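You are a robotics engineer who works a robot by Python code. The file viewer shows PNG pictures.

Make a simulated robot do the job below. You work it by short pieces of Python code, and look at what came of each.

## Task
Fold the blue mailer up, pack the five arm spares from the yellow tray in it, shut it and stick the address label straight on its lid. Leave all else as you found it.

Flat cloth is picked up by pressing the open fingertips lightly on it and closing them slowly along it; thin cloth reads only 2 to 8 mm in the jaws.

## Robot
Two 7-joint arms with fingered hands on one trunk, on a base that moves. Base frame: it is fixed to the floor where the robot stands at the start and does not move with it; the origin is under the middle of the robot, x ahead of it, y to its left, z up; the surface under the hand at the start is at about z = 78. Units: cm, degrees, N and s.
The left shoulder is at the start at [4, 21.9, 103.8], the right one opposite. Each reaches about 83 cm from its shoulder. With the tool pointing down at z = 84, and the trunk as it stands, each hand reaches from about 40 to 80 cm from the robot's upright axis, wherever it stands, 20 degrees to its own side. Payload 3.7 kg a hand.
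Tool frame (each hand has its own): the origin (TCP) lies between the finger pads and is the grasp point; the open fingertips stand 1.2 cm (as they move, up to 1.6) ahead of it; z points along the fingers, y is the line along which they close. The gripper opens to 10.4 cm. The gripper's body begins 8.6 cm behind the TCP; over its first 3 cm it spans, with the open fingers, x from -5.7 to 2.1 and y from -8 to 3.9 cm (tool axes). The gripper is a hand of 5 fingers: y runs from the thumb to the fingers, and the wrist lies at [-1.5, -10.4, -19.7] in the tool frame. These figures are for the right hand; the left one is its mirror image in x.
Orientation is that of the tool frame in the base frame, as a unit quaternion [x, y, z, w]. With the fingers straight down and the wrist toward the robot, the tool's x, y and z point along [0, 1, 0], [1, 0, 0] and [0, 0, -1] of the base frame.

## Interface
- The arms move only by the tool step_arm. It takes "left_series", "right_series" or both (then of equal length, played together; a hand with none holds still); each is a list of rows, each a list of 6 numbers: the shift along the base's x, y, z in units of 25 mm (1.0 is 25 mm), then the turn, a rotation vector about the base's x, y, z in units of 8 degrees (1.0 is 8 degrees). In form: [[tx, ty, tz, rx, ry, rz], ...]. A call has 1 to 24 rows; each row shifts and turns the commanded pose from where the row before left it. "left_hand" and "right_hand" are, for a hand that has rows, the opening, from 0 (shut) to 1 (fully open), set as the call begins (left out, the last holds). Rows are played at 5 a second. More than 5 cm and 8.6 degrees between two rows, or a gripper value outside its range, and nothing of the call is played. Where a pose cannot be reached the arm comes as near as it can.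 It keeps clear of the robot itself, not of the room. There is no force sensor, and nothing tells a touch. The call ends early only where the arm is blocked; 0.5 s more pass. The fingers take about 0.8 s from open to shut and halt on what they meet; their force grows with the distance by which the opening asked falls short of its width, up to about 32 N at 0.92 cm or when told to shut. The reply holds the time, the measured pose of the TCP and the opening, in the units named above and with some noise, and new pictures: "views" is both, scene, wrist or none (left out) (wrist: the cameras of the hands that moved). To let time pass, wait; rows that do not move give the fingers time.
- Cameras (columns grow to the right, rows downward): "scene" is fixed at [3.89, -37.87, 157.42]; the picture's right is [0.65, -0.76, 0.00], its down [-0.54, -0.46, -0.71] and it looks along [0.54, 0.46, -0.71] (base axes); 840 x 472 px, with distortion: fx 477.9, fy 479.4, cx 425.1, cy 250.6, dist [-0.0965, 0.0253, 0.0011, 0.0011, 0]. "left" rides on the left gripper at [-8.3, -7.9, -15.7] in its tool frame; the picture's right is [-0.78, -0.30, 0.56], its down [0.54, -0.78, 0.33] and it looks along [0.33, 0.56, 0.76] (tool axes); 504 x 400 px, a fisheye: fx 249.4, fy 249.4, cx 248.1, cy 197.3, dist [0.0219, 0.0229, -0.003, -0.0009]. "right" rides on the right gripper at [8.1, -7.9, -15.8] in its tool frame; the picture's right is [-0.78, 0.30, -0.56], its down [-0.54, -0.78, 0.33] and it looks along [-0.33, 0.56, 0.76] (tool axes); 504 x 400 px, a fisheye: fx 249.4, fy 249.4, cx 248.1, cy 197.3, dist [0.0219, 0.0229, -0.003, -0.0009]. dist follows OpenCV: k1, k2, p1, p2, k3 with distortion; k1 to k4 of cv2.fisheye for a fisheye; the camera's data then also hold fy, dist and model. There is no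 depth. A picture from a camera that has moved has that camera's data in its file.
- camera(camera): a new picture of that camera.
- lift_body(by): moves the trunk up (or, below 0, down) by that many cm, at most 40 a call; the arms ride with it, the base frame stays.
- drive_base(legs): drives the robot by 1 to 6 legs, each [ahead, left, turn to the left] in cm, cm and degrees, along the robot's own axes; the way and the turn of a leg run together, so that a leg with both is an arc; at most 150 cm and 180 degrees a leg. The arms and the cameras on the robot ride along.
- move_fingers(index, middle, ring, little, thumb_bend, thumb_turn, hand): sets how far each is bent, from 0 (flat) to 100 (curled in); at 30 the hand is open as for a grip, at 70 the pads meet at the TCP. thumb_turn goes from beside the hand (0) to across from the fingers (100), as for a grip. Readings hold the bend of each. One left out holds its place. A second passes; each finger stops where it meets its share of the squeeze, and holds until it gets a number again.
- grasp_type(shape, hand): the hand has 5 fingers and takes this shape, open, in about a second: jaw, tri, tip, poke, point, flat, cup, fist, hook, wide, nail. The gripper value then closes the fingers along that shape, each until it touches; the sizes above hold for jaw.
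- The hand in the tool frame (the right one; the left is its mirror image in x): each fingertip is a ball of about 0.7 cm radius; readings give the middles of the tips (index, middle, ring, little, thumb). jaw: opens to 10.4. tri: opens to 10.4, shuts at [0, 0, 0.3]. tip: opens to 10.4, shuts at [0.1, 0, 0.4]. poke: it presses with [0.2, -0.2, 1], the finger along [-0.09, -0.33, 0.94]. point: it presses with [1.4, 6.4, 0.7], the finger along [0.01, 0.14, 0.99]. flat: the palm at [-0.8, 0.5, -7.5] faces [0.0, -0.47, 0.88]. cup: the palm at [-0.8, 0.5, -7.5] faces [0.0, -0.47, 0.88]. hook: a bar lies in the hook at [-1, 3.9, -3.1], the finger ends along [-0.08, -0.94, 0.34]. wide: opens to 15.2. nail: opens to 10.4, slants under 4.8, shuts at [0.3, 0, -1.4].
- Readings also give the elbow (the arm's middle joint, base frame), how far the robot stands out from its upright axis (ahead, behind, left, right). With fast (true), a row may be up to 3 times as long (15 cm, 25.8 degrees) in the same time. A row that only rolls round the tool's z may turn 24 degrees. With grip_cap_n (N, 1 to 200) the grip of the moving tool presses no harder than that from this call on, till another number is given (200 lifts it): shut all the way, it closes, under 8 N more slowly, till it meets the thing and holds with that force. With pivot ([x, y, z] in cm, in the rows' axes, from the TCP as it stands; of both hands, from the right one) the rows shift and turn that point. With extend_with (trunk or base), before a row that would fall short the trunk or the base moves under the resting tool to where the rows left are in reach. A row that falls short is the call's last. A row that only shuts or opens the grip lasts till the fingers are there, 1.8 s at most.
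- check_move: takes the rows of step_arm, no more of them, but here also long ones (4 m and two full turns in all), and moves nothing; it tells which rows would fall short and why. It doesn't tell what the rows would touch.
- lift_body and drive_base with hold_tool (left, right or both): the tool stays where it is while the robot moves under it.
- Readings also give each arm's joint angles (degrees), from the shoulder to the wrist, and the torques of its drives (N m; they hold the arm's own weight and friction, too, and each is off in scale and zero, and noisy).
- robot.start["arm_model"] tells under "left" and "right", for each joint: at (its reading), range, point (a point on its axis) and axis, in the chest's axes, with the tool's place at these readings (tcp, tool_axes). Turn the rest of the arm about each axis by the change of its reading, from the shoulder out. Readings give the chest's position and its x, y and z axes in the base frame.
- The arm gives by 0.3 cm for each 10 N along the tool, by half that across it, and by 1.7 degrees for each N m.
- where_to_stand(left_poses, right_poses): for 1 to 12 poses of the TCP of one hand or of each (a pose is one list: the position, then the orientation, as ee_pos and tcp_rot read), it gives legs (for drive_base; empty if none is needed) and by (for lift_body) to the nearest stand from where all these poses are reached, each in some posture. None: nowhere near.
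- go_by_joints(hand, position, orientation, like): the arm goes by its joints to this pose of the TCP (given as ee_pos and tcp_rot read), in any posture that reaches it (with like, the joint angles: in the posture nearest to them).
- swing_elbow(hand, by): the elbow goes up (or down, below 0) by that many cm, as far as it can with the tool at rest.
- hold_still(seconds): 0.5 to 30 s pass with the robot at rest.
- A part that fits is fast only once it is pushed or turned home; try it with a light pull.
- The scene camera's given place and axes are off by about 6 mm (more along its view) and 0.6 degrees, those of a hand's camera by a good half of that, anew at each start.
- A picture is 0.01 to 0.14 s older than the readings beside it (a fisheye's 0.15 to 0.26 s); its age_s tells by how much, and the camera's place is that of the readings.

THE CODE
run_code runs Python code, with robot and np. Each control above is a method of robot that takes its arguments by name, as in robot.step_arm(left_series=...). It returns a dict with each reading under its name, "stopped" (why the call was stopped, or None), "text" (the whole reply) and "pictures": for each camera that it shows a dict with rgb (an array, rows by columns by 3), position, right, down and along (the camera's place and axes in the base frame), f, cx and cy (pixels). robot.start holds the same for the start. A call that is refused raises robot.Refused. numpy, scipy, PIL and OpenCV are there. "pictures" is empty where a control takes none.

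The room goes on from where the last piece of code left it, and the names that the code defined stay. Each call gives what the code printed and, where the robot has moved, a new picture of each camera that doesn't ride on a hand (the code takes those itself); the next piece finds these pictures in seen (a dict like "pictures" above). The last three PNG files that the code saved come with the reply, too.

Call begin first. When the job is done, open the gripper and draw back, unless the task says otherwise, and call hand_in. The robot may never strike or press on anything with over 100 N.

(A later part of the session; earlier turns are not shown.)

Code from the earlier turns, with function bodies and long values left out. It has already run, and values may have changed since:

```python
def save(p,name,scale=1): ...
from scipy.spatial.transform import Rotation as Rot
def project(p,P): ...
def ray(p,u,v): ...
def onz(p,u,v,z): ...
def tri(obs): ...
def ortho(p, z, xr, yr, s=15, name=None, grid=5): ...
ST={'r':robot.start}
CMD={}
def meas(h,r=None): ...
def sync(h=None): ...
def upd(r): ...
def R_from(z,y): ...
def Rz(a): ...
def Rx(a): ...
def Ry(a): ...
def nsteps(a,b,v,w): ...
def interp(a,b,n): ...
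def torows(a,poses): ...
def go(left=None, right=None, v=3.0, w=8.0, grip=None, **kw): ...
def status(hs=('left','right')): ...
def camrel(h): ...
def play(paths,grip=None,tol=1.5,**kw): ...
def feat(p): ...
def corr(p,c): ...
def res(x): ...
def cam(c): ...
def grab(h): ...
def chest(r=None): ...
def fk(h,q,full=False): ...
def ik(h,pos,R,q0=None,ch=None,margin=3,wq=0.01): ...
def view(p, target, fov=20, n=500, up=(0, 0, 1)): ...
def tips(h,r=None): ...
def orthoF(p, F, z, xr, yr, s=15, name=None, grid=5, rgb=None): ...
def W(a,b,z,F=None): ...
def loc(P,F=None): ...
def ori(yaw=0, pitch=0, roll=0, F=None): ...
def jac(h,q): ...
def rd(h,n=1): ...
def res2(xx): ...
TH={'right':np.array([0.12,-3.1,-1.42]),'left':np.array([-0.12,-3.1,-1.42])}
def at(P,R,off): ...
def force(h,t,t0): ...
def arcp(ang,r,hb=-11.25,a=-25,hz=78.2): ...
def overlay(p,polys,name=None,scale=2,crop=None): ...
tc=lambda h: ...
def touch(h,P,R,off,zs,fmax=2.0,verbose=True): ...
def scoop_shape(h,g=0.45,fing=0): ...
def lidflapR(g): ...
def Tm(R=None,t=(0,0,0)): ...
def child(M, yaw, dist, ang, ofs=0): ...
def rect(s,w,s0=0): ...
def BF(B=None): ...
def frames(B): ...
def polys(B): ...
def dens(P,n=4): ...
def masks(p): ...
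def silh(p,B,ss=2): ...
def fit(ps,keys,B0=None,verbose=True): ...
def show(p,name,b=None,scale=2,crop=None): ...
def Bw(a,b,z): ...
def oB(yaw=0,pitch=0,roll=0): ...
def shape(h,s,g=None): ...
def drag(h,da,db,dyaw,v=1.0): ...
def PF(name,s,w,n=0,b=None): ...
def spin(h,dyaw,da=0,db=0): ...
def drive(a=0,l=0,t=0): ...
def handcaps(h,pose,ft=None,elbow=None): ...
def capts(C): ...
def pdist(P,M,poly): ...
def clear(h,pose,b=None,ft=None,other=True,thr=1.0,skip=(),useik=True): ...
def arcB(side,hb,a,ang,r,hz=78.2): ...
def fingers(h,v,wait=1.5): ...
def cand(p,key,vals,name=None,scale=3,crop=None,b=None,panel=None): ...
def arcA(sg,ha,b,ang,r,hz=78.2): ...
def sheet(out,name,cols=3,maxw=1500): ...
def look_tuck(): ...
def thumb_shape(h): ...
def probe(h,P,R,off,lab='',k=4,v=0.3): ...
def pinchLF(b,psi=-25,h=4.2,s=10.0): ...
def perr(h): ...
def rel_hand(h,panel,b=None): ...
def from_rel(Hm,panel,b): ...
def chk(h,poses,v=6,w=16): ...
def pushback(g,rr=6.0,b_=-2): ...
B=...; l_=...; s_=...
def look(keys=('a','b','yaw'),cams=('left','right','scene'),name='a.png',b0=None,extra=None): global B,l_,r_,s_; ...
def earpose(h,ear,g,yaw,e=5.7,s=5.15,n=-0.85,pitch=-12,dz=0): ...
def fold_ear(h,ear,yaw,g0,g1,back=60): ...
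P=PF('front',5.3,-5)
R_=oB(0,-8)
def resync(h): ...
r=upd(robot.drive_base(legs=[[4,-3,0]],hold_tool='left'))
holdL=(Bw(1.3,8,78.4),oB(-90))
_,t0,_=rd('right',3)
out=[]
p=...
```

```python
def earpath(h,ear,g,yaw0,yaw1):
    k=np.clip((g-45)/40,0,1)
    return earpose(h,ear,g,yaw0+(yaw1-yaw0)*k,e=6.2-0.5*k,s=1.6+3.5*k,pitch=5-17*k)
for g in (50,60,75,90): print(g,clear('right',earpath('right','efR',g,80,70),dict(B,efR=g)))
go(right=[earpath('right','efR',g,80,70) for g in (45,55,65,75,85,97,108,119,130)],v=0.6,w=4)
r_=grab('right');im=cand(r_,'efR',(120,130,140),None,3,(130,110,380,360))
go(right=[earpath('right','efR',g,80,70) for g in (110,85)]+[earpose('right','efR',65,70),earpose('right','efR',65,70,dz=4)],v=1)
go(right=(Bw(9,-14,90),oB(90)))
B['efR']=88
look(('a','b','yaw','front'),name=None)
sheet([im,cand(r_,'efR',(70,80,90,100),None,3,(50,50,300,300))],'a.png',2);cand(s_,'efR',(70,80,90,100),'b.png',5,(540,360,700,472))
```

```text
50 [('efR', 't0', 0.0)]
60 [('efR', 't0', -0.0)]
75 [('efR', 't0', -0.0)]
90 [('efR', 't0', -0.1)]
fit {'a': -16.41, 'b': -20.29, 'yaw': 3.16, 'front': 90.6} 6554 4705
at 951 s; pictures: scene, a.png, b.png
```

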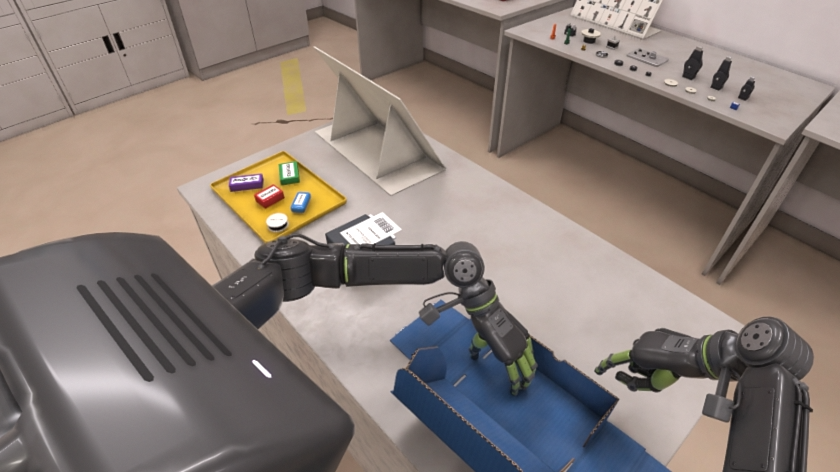

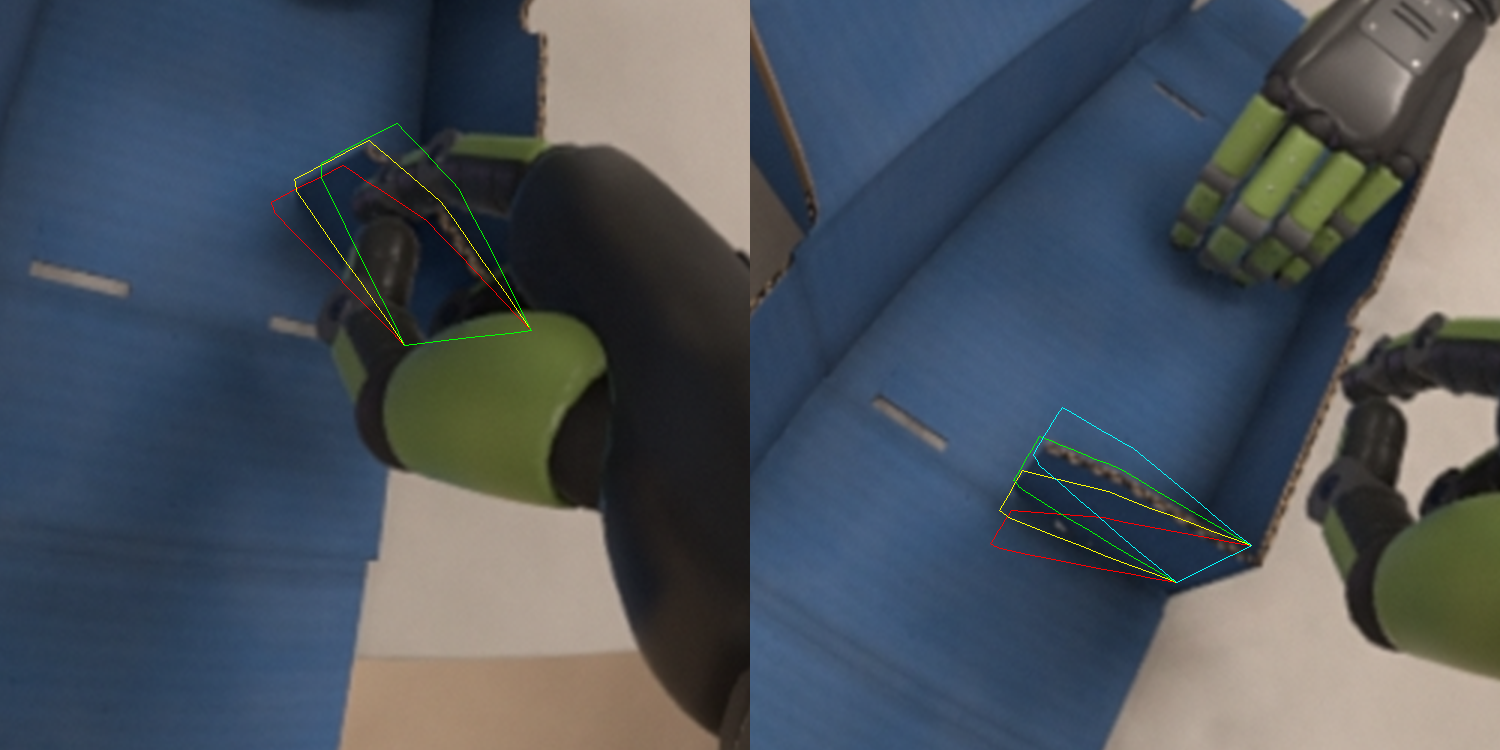

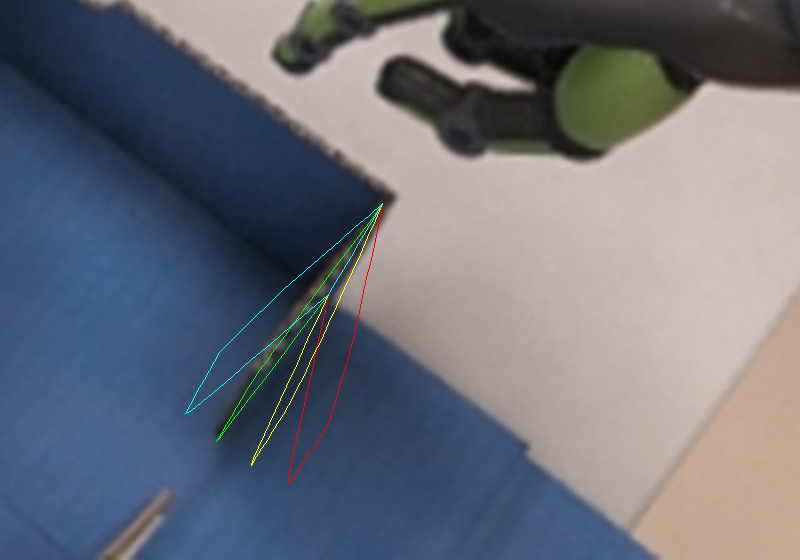

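```python
B.update(efR=90,front=87,back=82,lid=-40)
for g in (-18,10,30,50,60,75,90,130): print(g,clear('right',earpath('right','ebR',g,60,95),dict(B,ebR=max(g,0))))
def fold_ear(h,ear,y0,y1,g1=130):
    s=earpath(h,ear,-18,y0,y1)
    go(**{h:[(s[0]+[0,0,11],s[1]),s]},v=2)
    go(**{h:[earpath(h,ear,g,y0,y1) for g in (0,12,24,36)]},v=0.5)
    p=grab(h);im=show(p,None,dict(B,**{ear:36}),2)
    return im
def fold_ear2(h,ear,y0,y1,g1=130):
    go(**{h:[earpath(h,ear,g,y0,y1) for g in (45,55,65,75,85,97,108,119,g1)]},v=0.6,w=4)
    p=grab(h);im=cand(p,ear,(120,130,140),None,2)
    go(**{h:[earpath(h,ear,g,y0,y1) for g in (110,85)]+[earpose(h,ear,65,y1),earpose(h,ear,65,y1,dz=4)]},v=1)
    return im
go(right=(Bw(0,-24,91),oB(70)))
fold_ear('right','ebR',60,95).save('a.png')
```

```text
-18 []
10 [('ebR', 'f0', -0.3), ('oR', 't0', 0.8)]
30 [('ebR', 't0', -0.1)]
50 [('ebR', 't0', -0.1)]
60 [('ebR', 't0', -0.1)]
75 [('ebR', 't0', -0.2)]
90 [('ebR', 't0', -0.2)]
130 [('ebR', 't0', -0.1)]
at 960 s; pictures: scene, a.png
```

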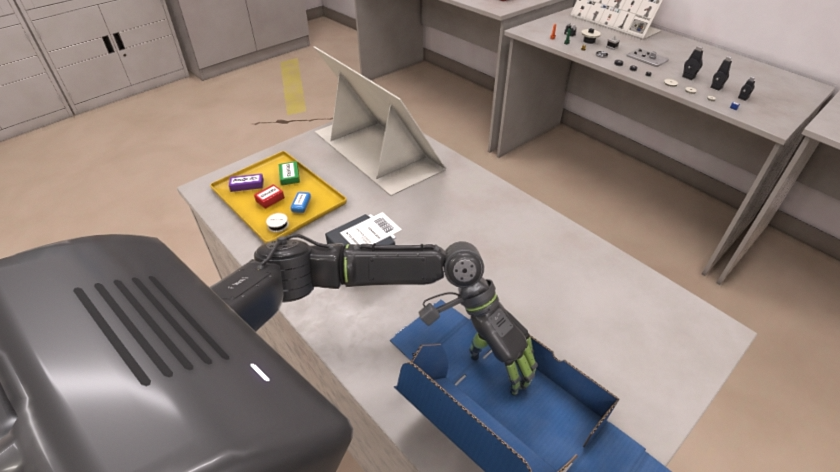

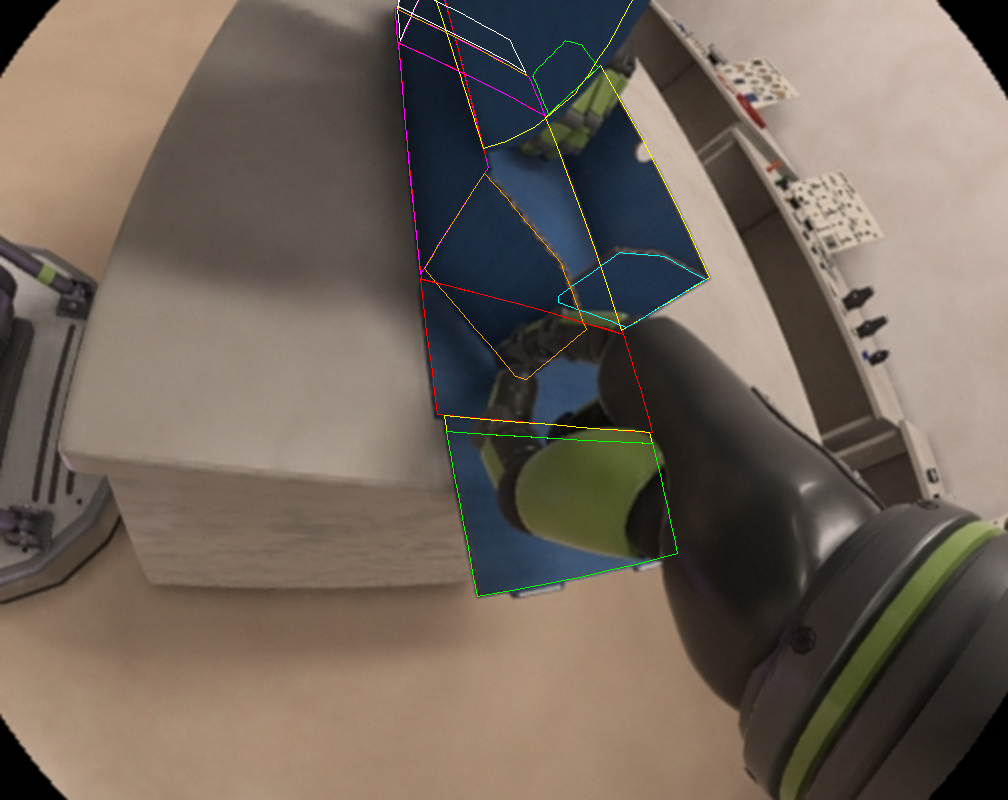

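```python
im=fold_ear2('right','ebR',60,95,131)
go(right=(Bw(8,-15,90),oB(90)))
B['ebR']=90
look(('a','b','yaw'),name=None)
sheet([im.crop((260,220,760,720)).resize((750,750)),cand(r_,'ebR',(70,80,90,100),None,3,(50,50,300,300)),show(l_,None,None,3,(200,0,450,250))],'a.png',2)
```

```text
fit {'a': -16.71, 'b': -19.74, 'yaw': 3.91} 9427 6872
at 971 s; pictures: scene, a.png
```

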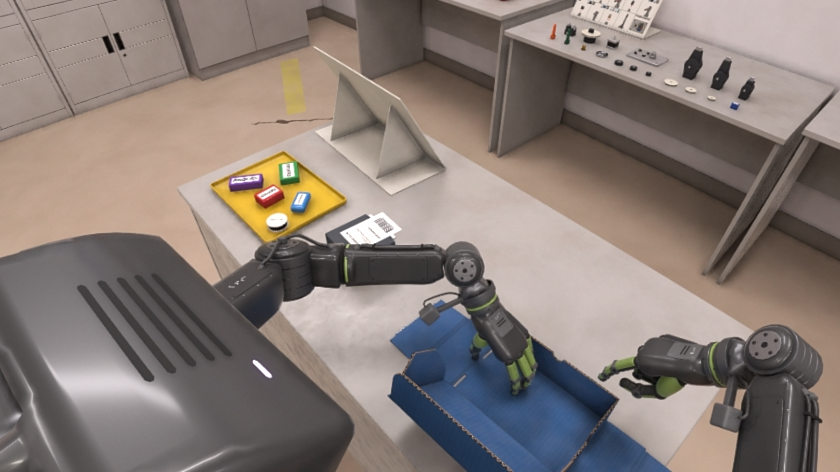

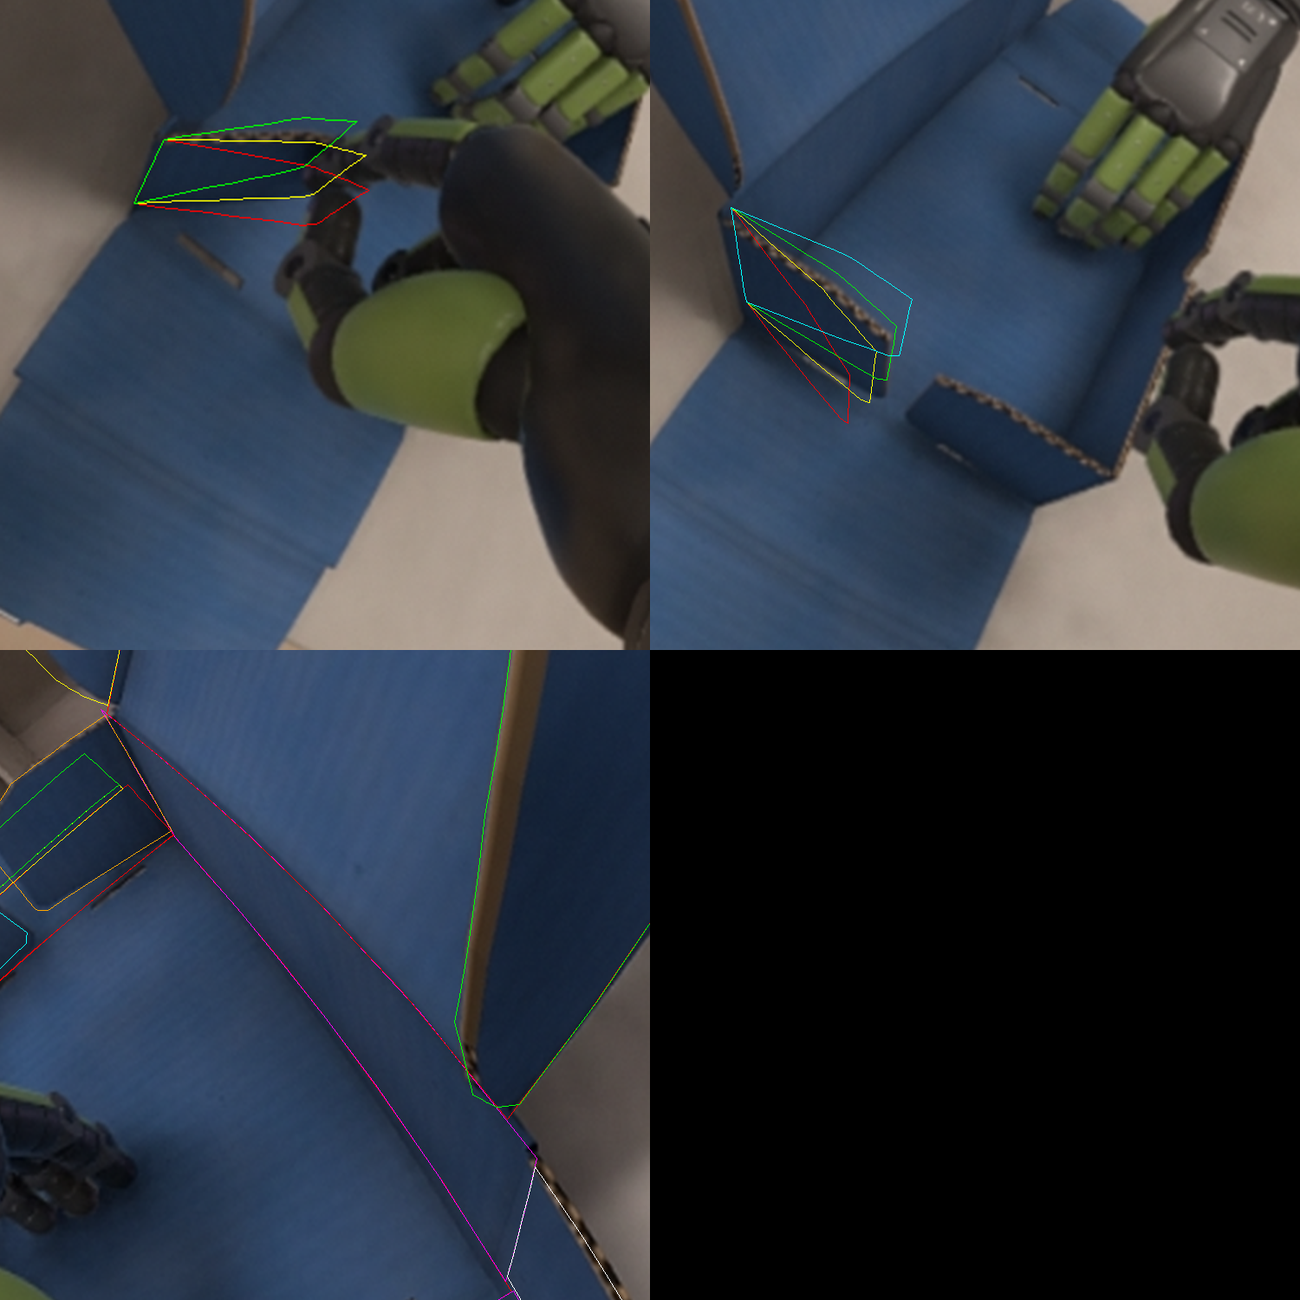

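```python
go(left=(holdL[0]+[0,0,2.5],None),v=0.8)
go(left=(Bw(1.0,14,88),oB(-90)),v=1.5)
thumb_shape('right')
B.update(back=80)
look(('a','b','yaw','front','back','lid'))
holdL=(Bw(1.0,11,78.4),oB(-90));print(clear('left',holdL,thr=1.5))
def sideB(k,o,top): return dict(B,**{'o'+k:o,'s'+k:top/2,'i'+k:top/2})
def roll(h,k,o,top,r=5.7,a_=0.5):
    sg=1 if k=='R' else -1
    pitch=np.interp(o+top,[0,120,220],[12,5,-24])
    return at(PF('i'+k,r,sg*a_,-0.85,sideB(k,o,top)),oB(90*sg,pitch),TH[h])
SEQ=[(0,0),(10,8),(20,14),(32,19),(45,24),(58,28),(70,32),(80,35),(90,38),(90,52),(90,66),(90,80),(90,94),(90,108),(90,120),(90,132)]
for o,t in SEQ[::3]: print(o,t,loc(roll('right','R',o,t)[0],BF()),clear('right',roll('right','R',o,t),sideB('R',o,t),other=holdL))
```

```text
right [98.0, 98.0, 98.0, 98.0, 39.0, 100.0] [[0.45, -0.83, -5.31], [-0.84, -0.92, -5.44], [-2.37, -1.18, -5.94], [-3.53, -1.09, -6.43], [0.13, -2.97, -1.46]]
fit {'a': -16.39, 'b': -20.36, 'yaw': 3.16, 'front': 90.0, 'back': 80.0, 'lid': -41.5} 6375 2182
[('base', 't2', -0.7), ('front', 'f3', 1.0), ('oL', 'tt', -0.7)]
0 0 [  0.62 -22.77  76.61] [('iR', 'th', -0.3)]
32 19 [  0.62 -20.07  85.54] [('iR', 'tt', -0.1)]
70 32 [  0.62 -11.31  90.47] [('iR', 'tt', -0.1)]
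90 52 [ 0.62 -4.99 88.86] [('iR', 'tt', -0.1)]
90 94 [ 0.62 -3.38 84.35] [('iR', 'tt', 0.0)]
90 132 [ 0.62 -4.61 80.06] [('iR', 'th', -0.7), ('OTHER', 'f3', 'f3', 2.6)]
at 985 s; pictures: scene, a.png
```

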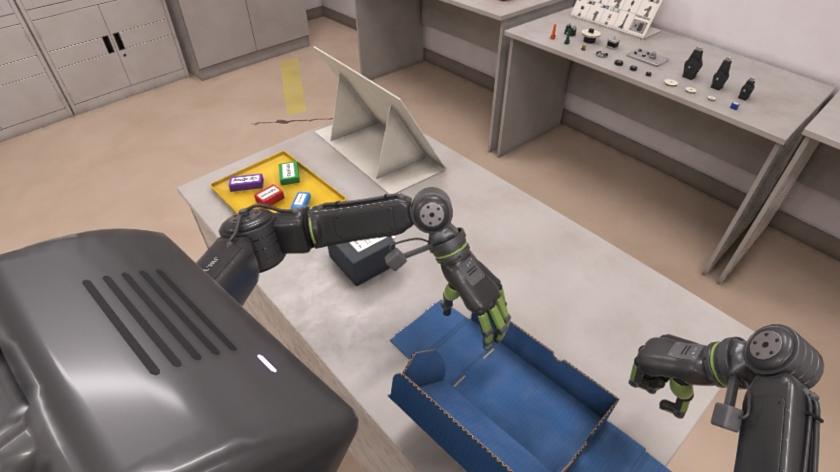

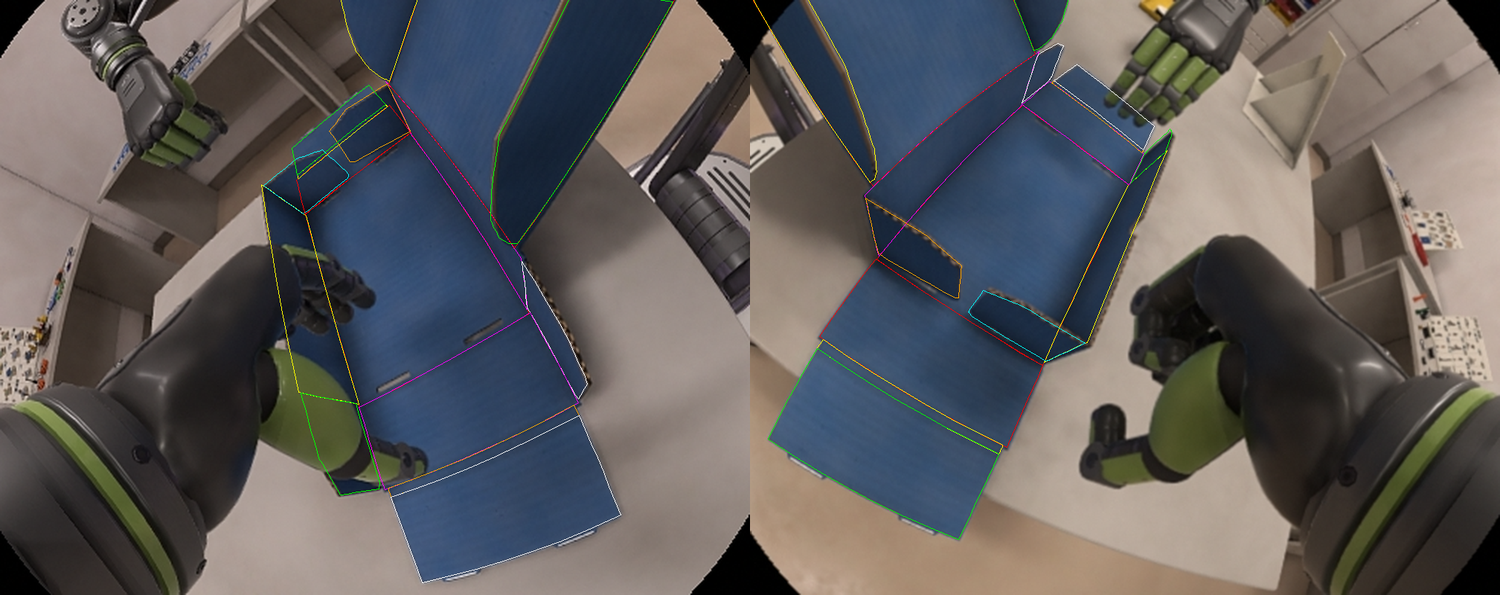

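```python
B['front']=88
go(left=(holdL[0]+[0,0,2],holdL[1]),v=1.5);go(left=holdL,v=0.6)
Rr=oB(90,12);off=TH['right']
go(right=[at(Bw(0.5,-30,88),Rr,off),at(Bw(0.5,-29.8,77),Rr,off)],v=2)
go(right=at(Bw(0.5,-26.4,77),Rr,off),v=1)
go(right=[roll('right','R',o,t,r=6.0) for o,t in SEQ[:5]],v=1,w=4)
r_=grab('right');l_=cam('left');ims=[show(r_,None,sideB('R',*SEQ[4])),show(l_,None,sideB('R',*SEQ[4]))]
go(right=[roll('right','R',o,t) for o,t in SEQ[5:9]],v=1,w=4);print(perr('right'))
r_=grab('right');l_=cam('left');ims+=[show(r_,None,sideB('R',*SEQ[8])),show(l_,None,sideB('R',*SEQ[8]))]
sheet(ims,'a.png',2)
```

```text
[-0.27 -0.03  0.14]
at 1002 s; pictures: scene, a.png
```

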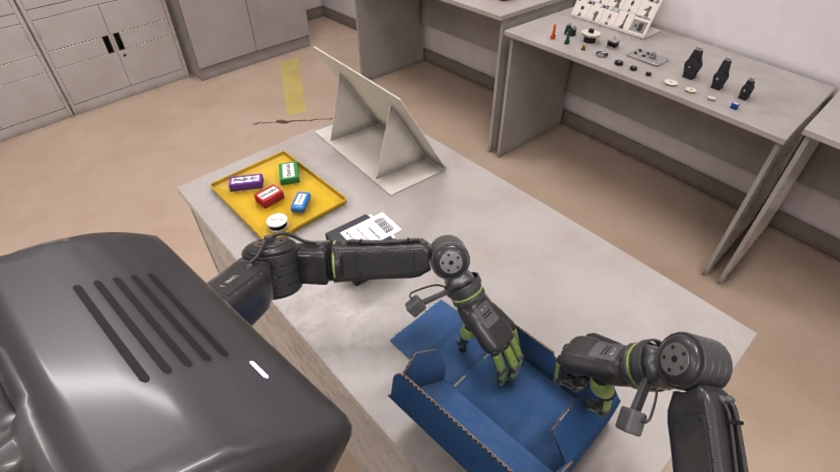

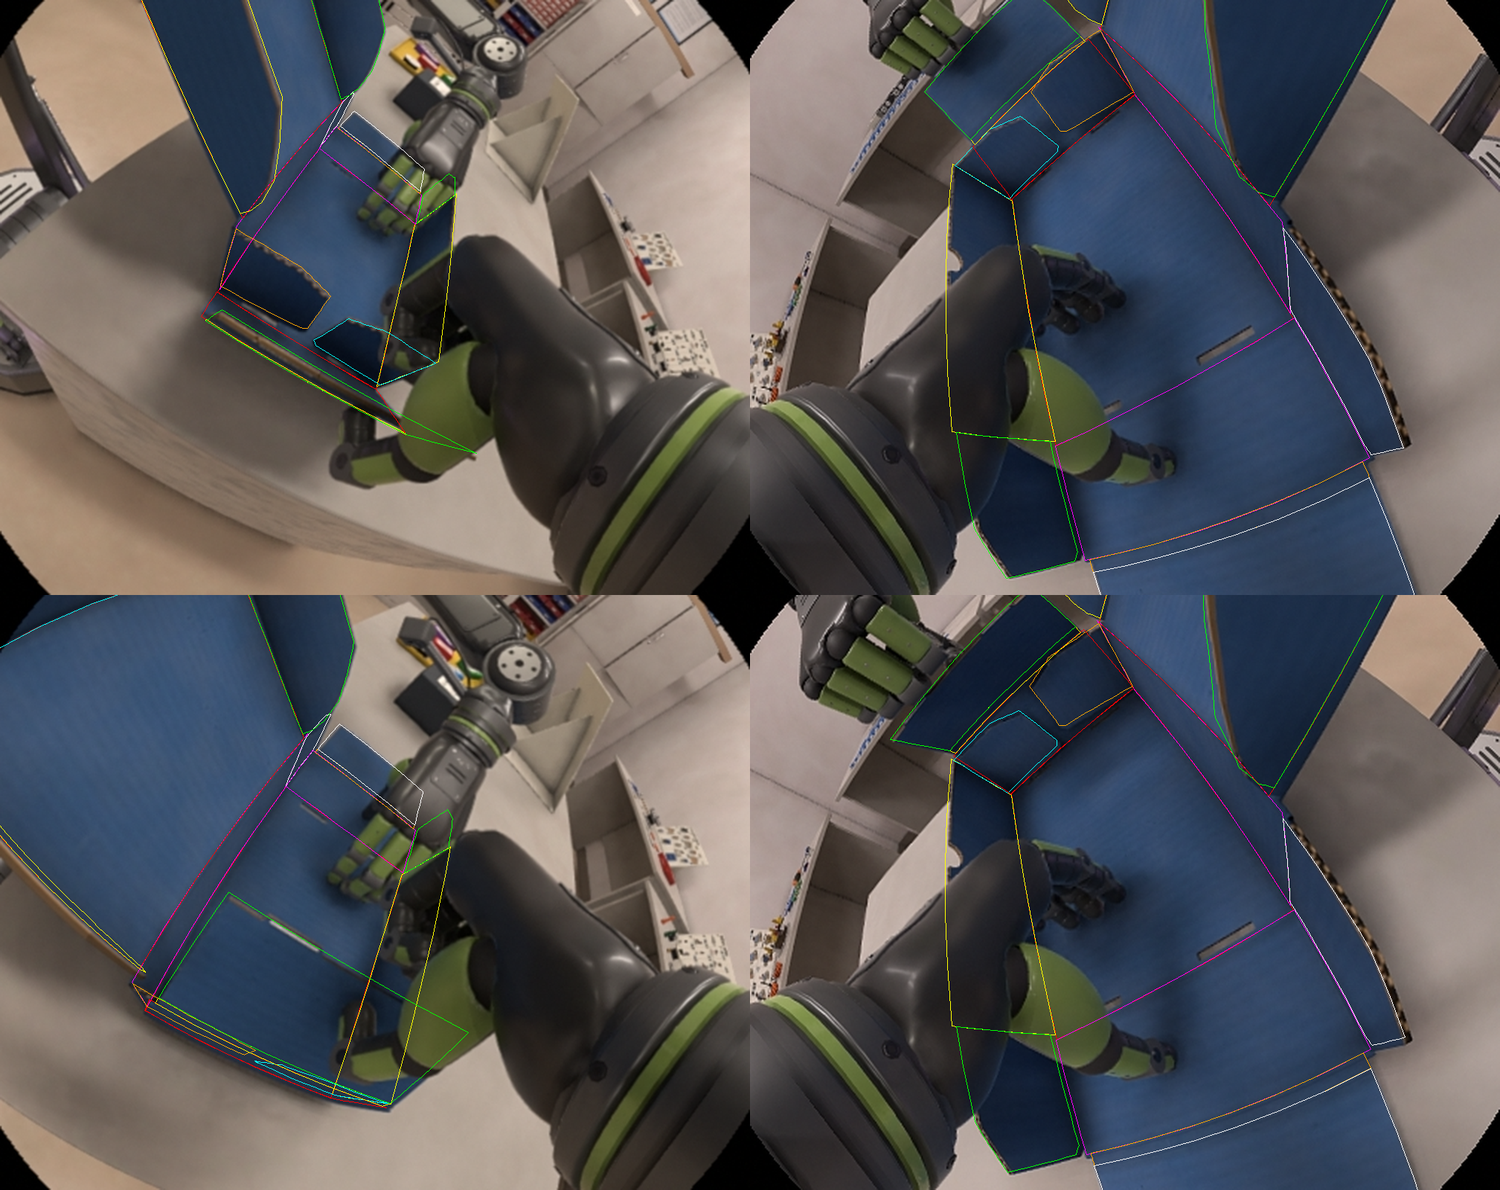

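```python
ims=[]
for o,t in SEQ[9:]:
    go(right=roll('right','R',o,t),v=0.8,w=4);e=perr('right');print(t,e)
    if t in (94,132):
        r_=cam('right');l_=cam('left');ims+=[show(r_,None,sideB('R',o,t)),show(l_,None,sideB('R',o,t))]
    if np.linalg.norm(e)>0.7: break
sheet(ims,'a.png',2)
```

```text
52 [-0.31 -0.1   0.33]
66 [-0.17 -0.    0.22]
80 [-0.03 -0.    0.27]
94 [-0.12  0.08  0.3 ]
108 [-0.16  0.06  0.34]
120 [-0.26  0.13  0.36]
132 [-0.05  0.14  0.35]
at 1016 s; pictures: scene, a.png
```

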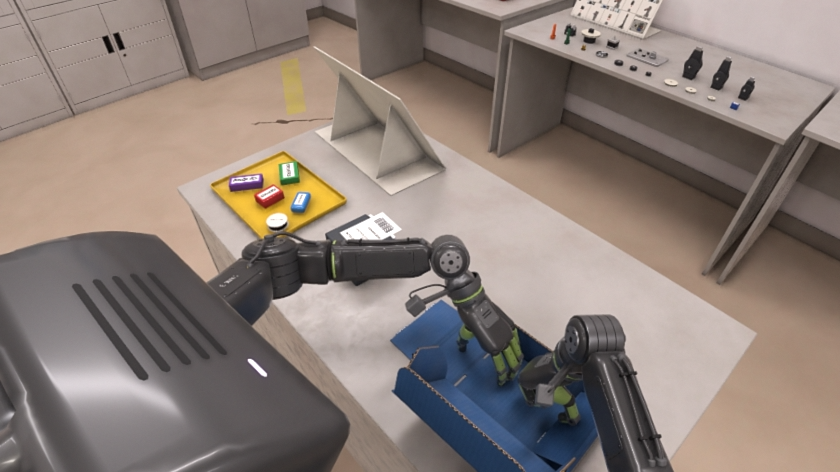

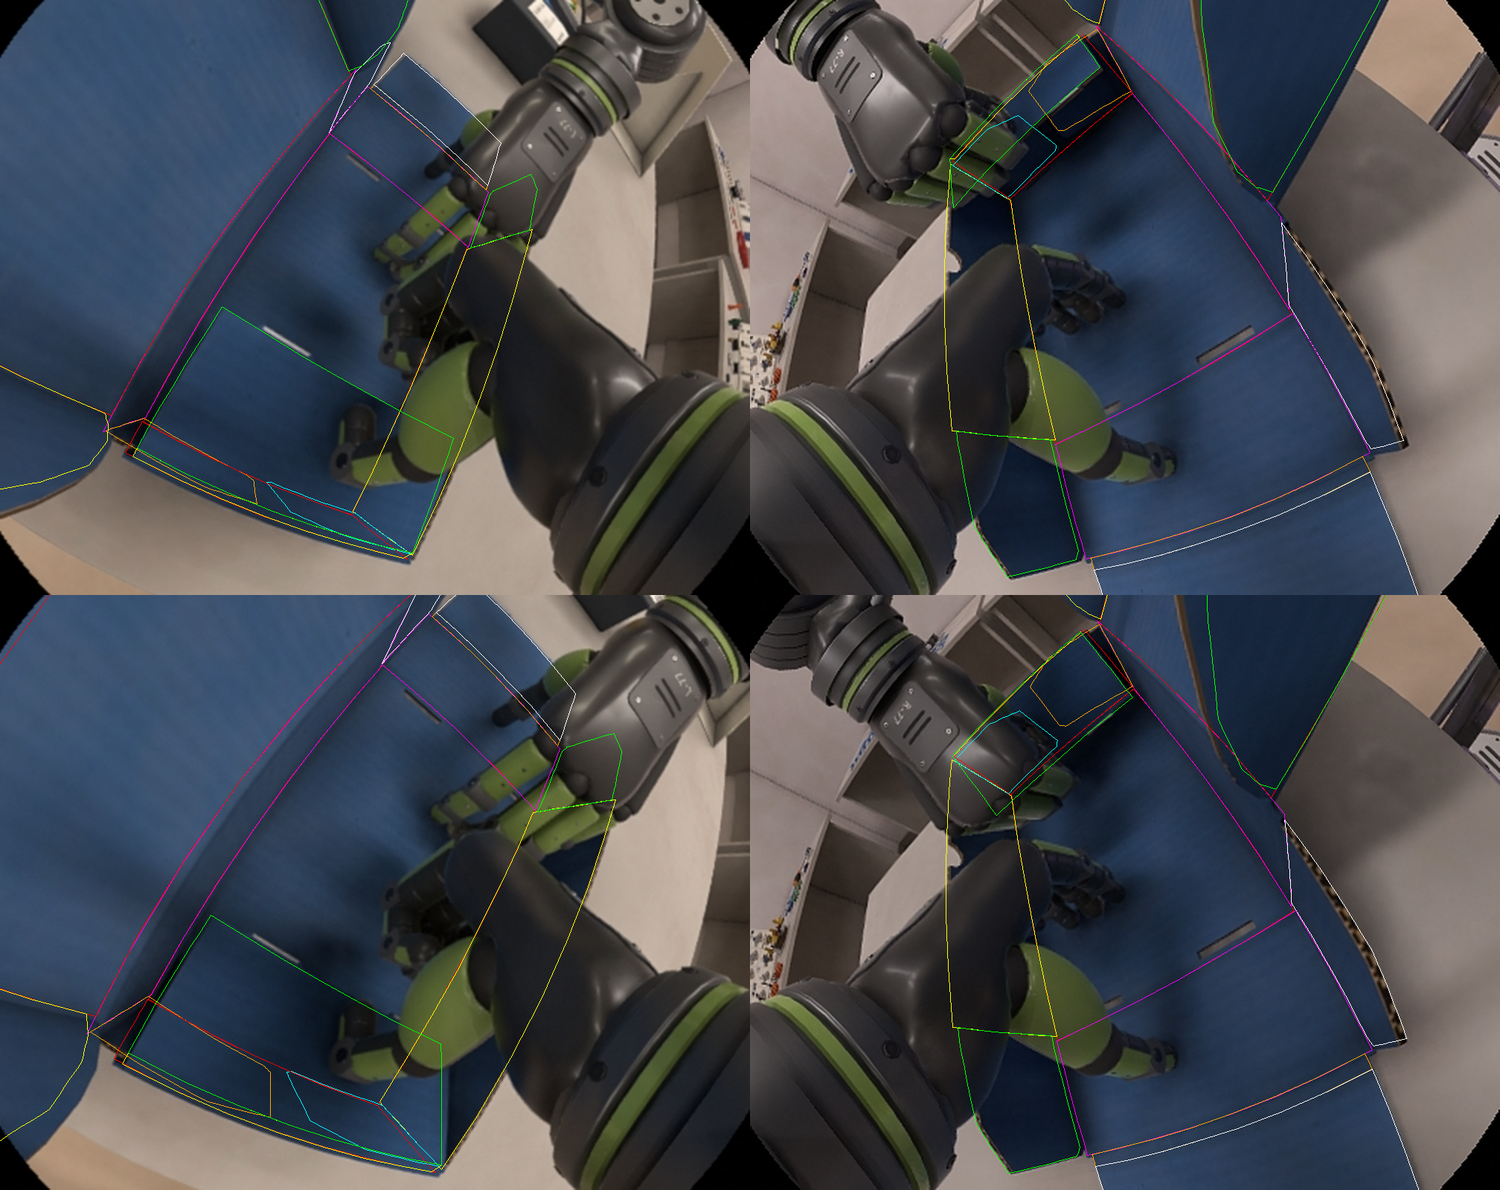

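```python
ps=[roll('right','R',90,t) for t in (115,95)]
go(right=ps+[(ps[-1][0]+[0,0,11],None)],v=1)
go(right=(Bw(1,-22,100),oB(90)),v=2)
shape('right','jaw',1.0)
B.update(oR=58,sR=44,iR=44,back=82)
look(('oR','iR','back'))
print(B)
show(s_,'b.png',None,3,(340,220,760,472))
```

```text
fit {'oR': 67.0, 'iR': 44.0, 'back': 82.6} 3918 3011
{'a': -16.39, 'b': -20.36, 'yaw': 3.16, 'front': 88, 'back': 82.6, 'lid': -41.5, 'tuck': 60.0, 'lfL': 80, 'lfR': 80, 'efL': 0, 'efR': 90, 'ebL': 0, 'ebR': 90, 'oL': 0, 'sL': 0, 'iL': 0, 'oR': 67.0, 'sR': 44, 'iR': 44.0}
at 1026 s; pictures: scene, a.png, b.png
```

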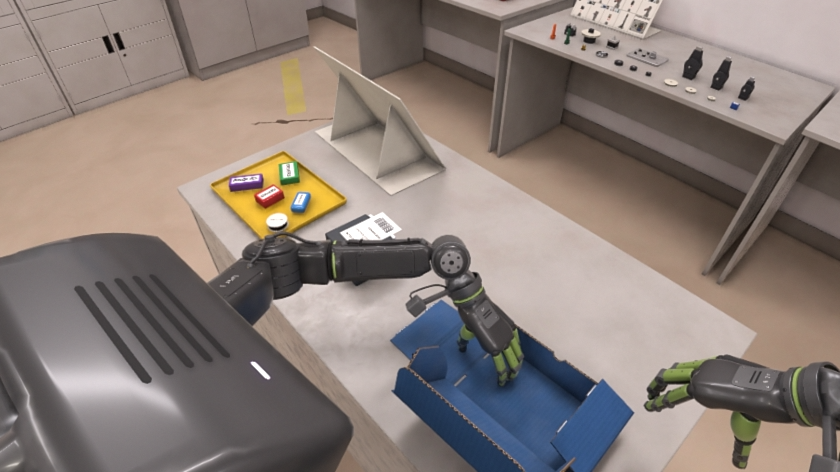

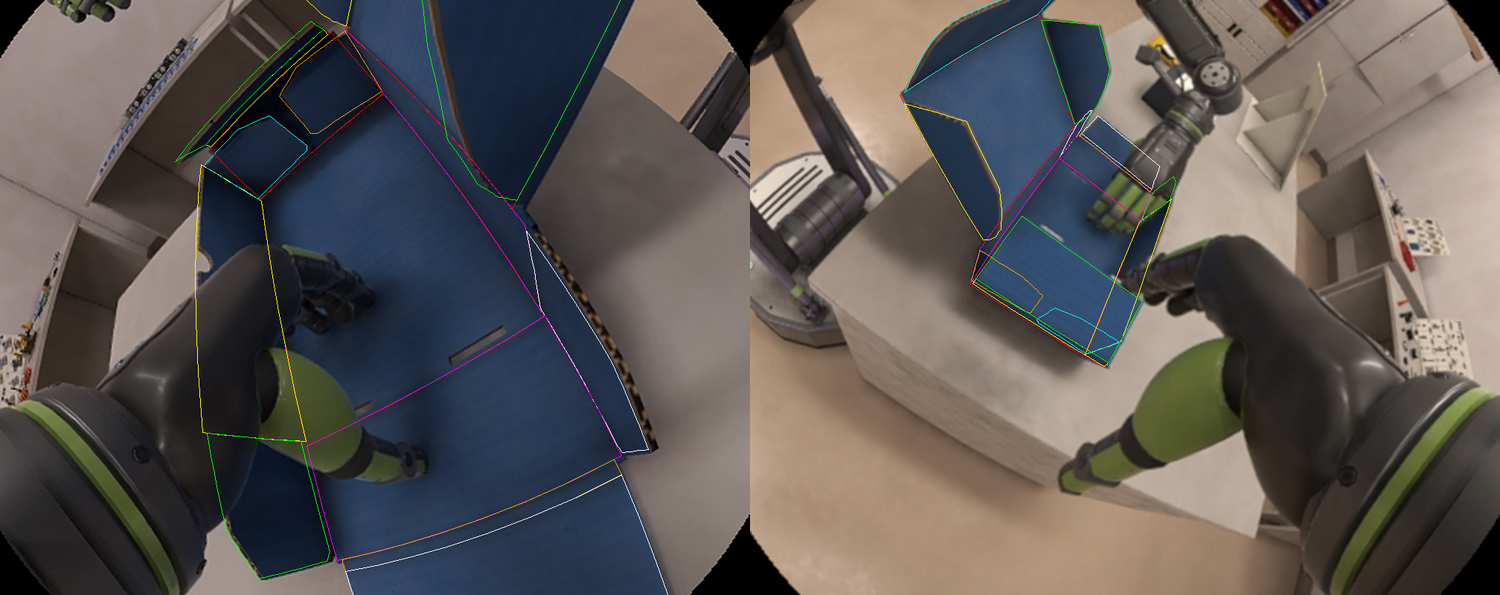

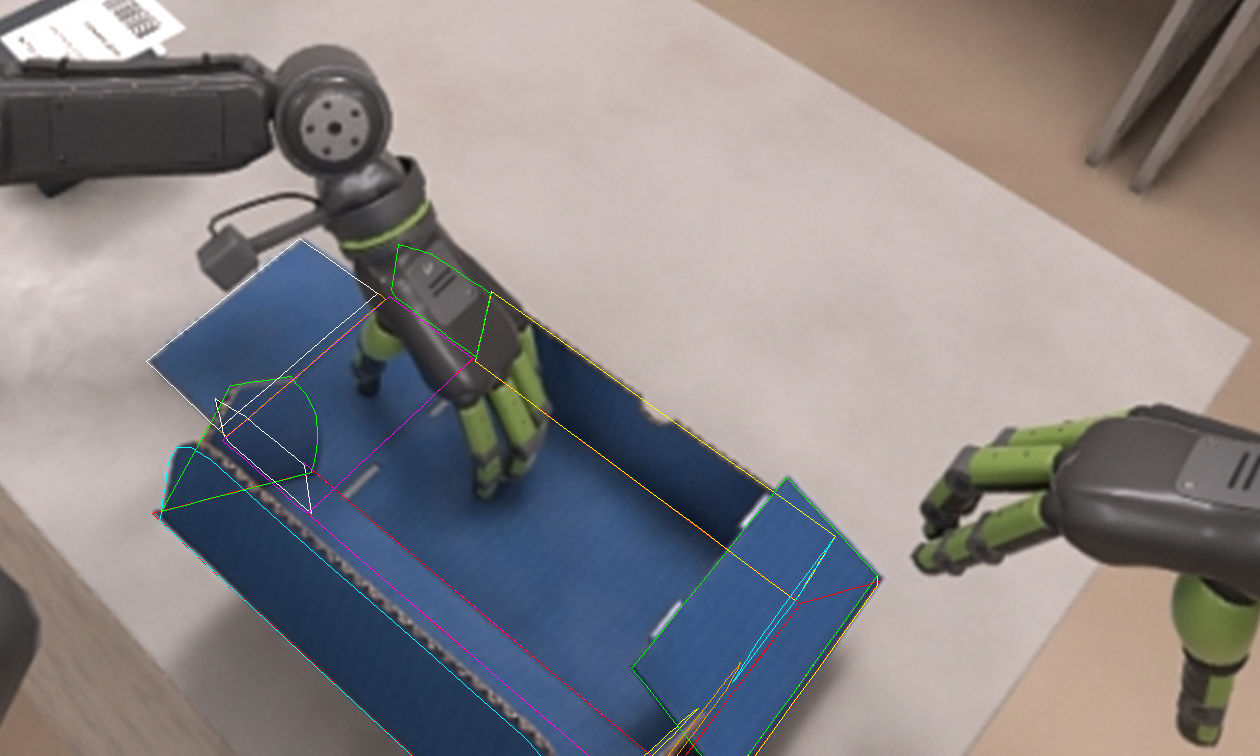

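```python
def jawpose(h,k,T,G,a_=-1.0):
    sg=1 if k=='R' else -1
    T=np.array(T,float);G=np.array(G,float);d=G-T;pitch=np.degrees(np.arctan2(d[1],d[0]));m=(T+G)/2
    R=oB(90*sg,pitch);P=Bw(a_,sg*(m[0]-12.35),78.2+m[1])-R.apply([0,0,0.33])
    return (P,R),float(np.clip((np.linalg.norm(d)-1.5)/10.3,0,1))
def Gpos(k,top,r=5.6):
    sg=1 if k=='R' else -1;l=loc(PF('i'+k,r,0,-0.82,sideB(k,90,top)),BF());return (sg*l[1]+12.35,l[2]-78.2)
def opn(T,pitch): return T,(T[0]+11.8*np.cos(np.radians(pitch)),T[1]+11.8*np.sin(np.radians(pitch)))
JS0=[opn((-7,9),42),opn((-5.2,5),44),opn((-2.9,4.6),44),opn((-1.8,4.8),39),opn((-0.8,4.8),33)]
JS1=[(t,((-0.75,th),Gpos('R',t))) for t,th in [(92,4.5),(108,4.2),(124,3.7),(140,3.0),(154,2.3),(166,2.0)]]
for (T,G),o in zip(JS0,(67,67,67,78,90)): ps,g=jawpose('right','R',T,G);print(np.round(G,1),round(g,2),clear('right',ps,sideB('R',o,88)))
go(right=[jawpose('right','R',*tg)[0] for tg in JS0[:2]],v=2,w=6)
go(right=[jawpose('right','R',*tg)[0] for tg in JS0[2:]],v=0.8,w=3);print(perr('right'))
r_=cam('right');l_=cam('left');ims=[show(r_,None,sideB('R',90,88)),show(l_,None,sideB('R',90,88))]
for t,tg in JS1[:4]:
    ps,g=jawpose('right','R',*tg)
    go(right=[ps,ps,ps],grip={'right':g},v=0.8,w=4);print(t,round(g,2),perr('right'),ST['r']['right_grip_width'])
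r_=cam('right');l_=cam('left');ims+=[show(r_,None,sideB('R',90,t)),show(l_,None,sideB('R',90,t))]
sheet(ims,'a.png',2)
```

```text
[ 1.8 16.9] 1.0 []
[ 3.3 13.2] 1.0 []
[ 5.6 12.8] 1.0 [('oR', 'tt', 0.1), ('sR', 'tt', 0.7)]
[ 7.4 12.2] 1.0 [('oR', 'tt', 0.0), ('sR', 'tt', 0.8)]
[ 9.1 11.2] 1.0 [('ebR', 'tt', 0.3), ('oR', 'tt', 0.0)]
[-0.17  0.09  0.32]
92 0.63 [-0.17 -0.63 -0.07] 7.1
108 0.57 [-0.16 -0.67  0.01] 6.17
124 0.5 [-0.21 -0.22  0.41] 5.73
140 0.41 [-0.2   0.01  0.97] 4.81
at 1041 s; pictures: scene, a.png
```

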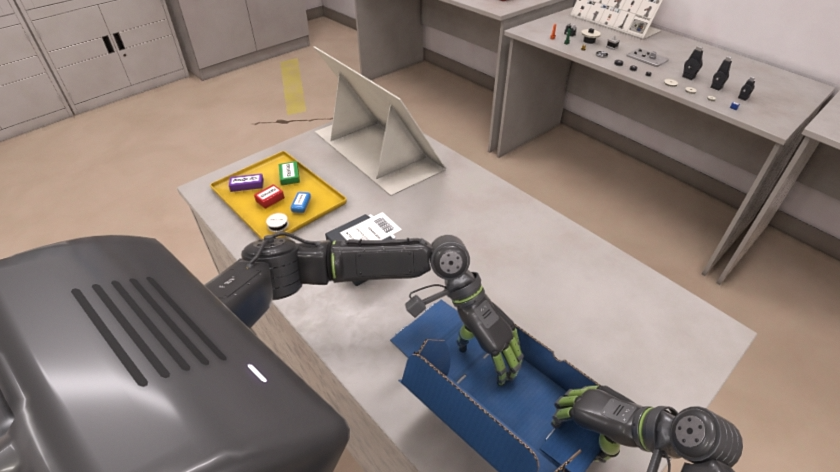

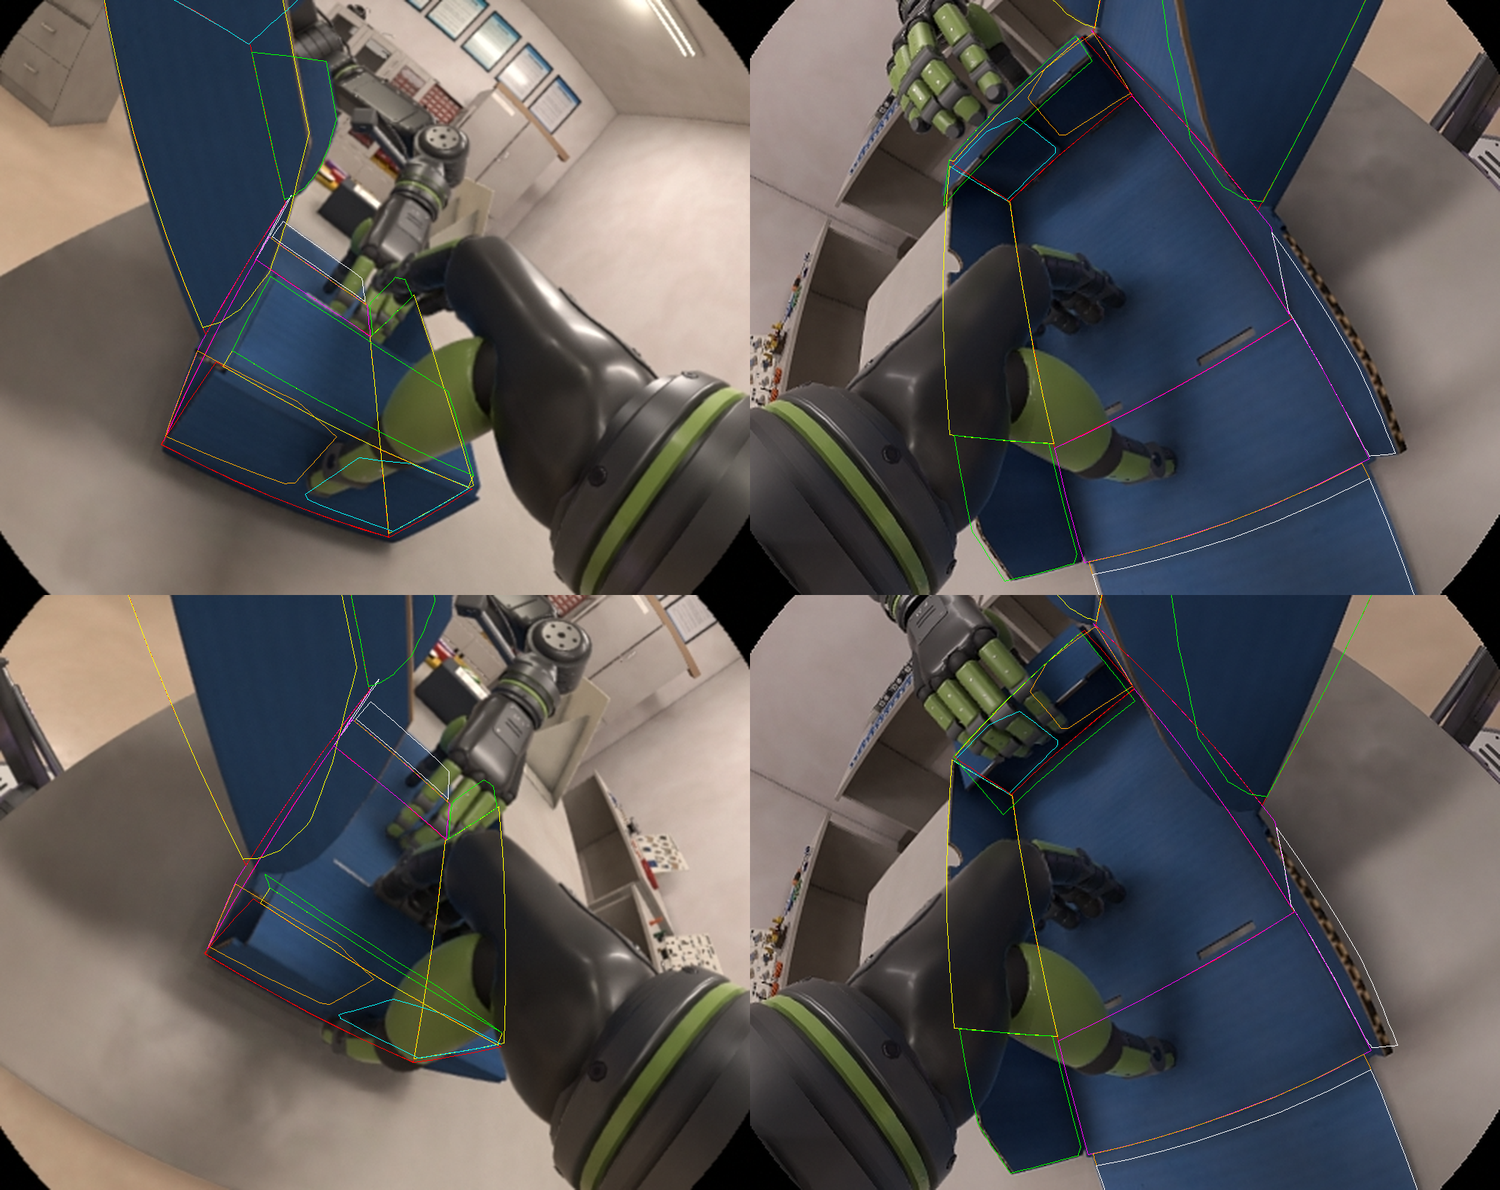

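```python
def uh(h,k):
    l=loc(tips(h),BF());sg=1 if k=='R' else -1
    return np.c_[l[:,0],sg*l[:,1]+12.35,l[:,2]-78.2].round(2)
print(uh('right','R'),ST['r']['right_fingertips'],ST['r']['right_bend']);print(JS1[3]);status()
b=fit([r_,l_,cam('scene')],['oR','sR','iR','back'],dict(B,oR=70,sR=55,iR=55))
sheet([show(r_,None,b),show(l_,None,b)],'a.png',2);save(r_,'b.png',2)
```

```text
[[-1.79  5.08  4.78]
 [-0.14  4.73  4.82]
 [ 1.5   5.14  5.18]
 [ 2.89  5.44  6.57]
 [-1.22 -1.52  3.91]] [[0.58, 3.01, 0.32], [-1.07, 2.66, 0.27], [-2.71, 3.11, 0.0], [-4.14, 3.59, -1.3], [0.05, -3.65, 0.28]] [53.0, 56.0, 52.0, 50.0, 54.0, 100.0]
(140, ((-0.75, 3.0), (np.float64(4.932536523191615), np.float64(3.793752065970935))))
left pos [ 49.46 -13.94  79.28] err [ 0.17 -0.23  0.88] rerr [-0.6 -0.7  0.1] q [57.1, 38.7, -65.0, 83.2, 94.2, -65.3, -54.7] elb [30.12, 16.83, 99.89] w 8.29 bend [38.0, 38.0, 38.0, 38.0, 39.0, 98.0]
right pos [ 45.35 -34.75  82.89] err [-0.19  0.02  0.97] rerr [-0.1 -1.3  0.2] q [47.7, 30.5, -44.8, 84.8, 89.1, -77.7, -58.3] elb [19.12, -59.75, 95.57] w 4.81 bend [53.0, 56.0, 52.0, 50.0, 54.0, 100.0]
fit {'oR': 74.5, 'sR': 31.0, 'iR': 88.0, 'back': 87.7} 9541 3744
at 1041 s; pictures: a.png, b.png
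```

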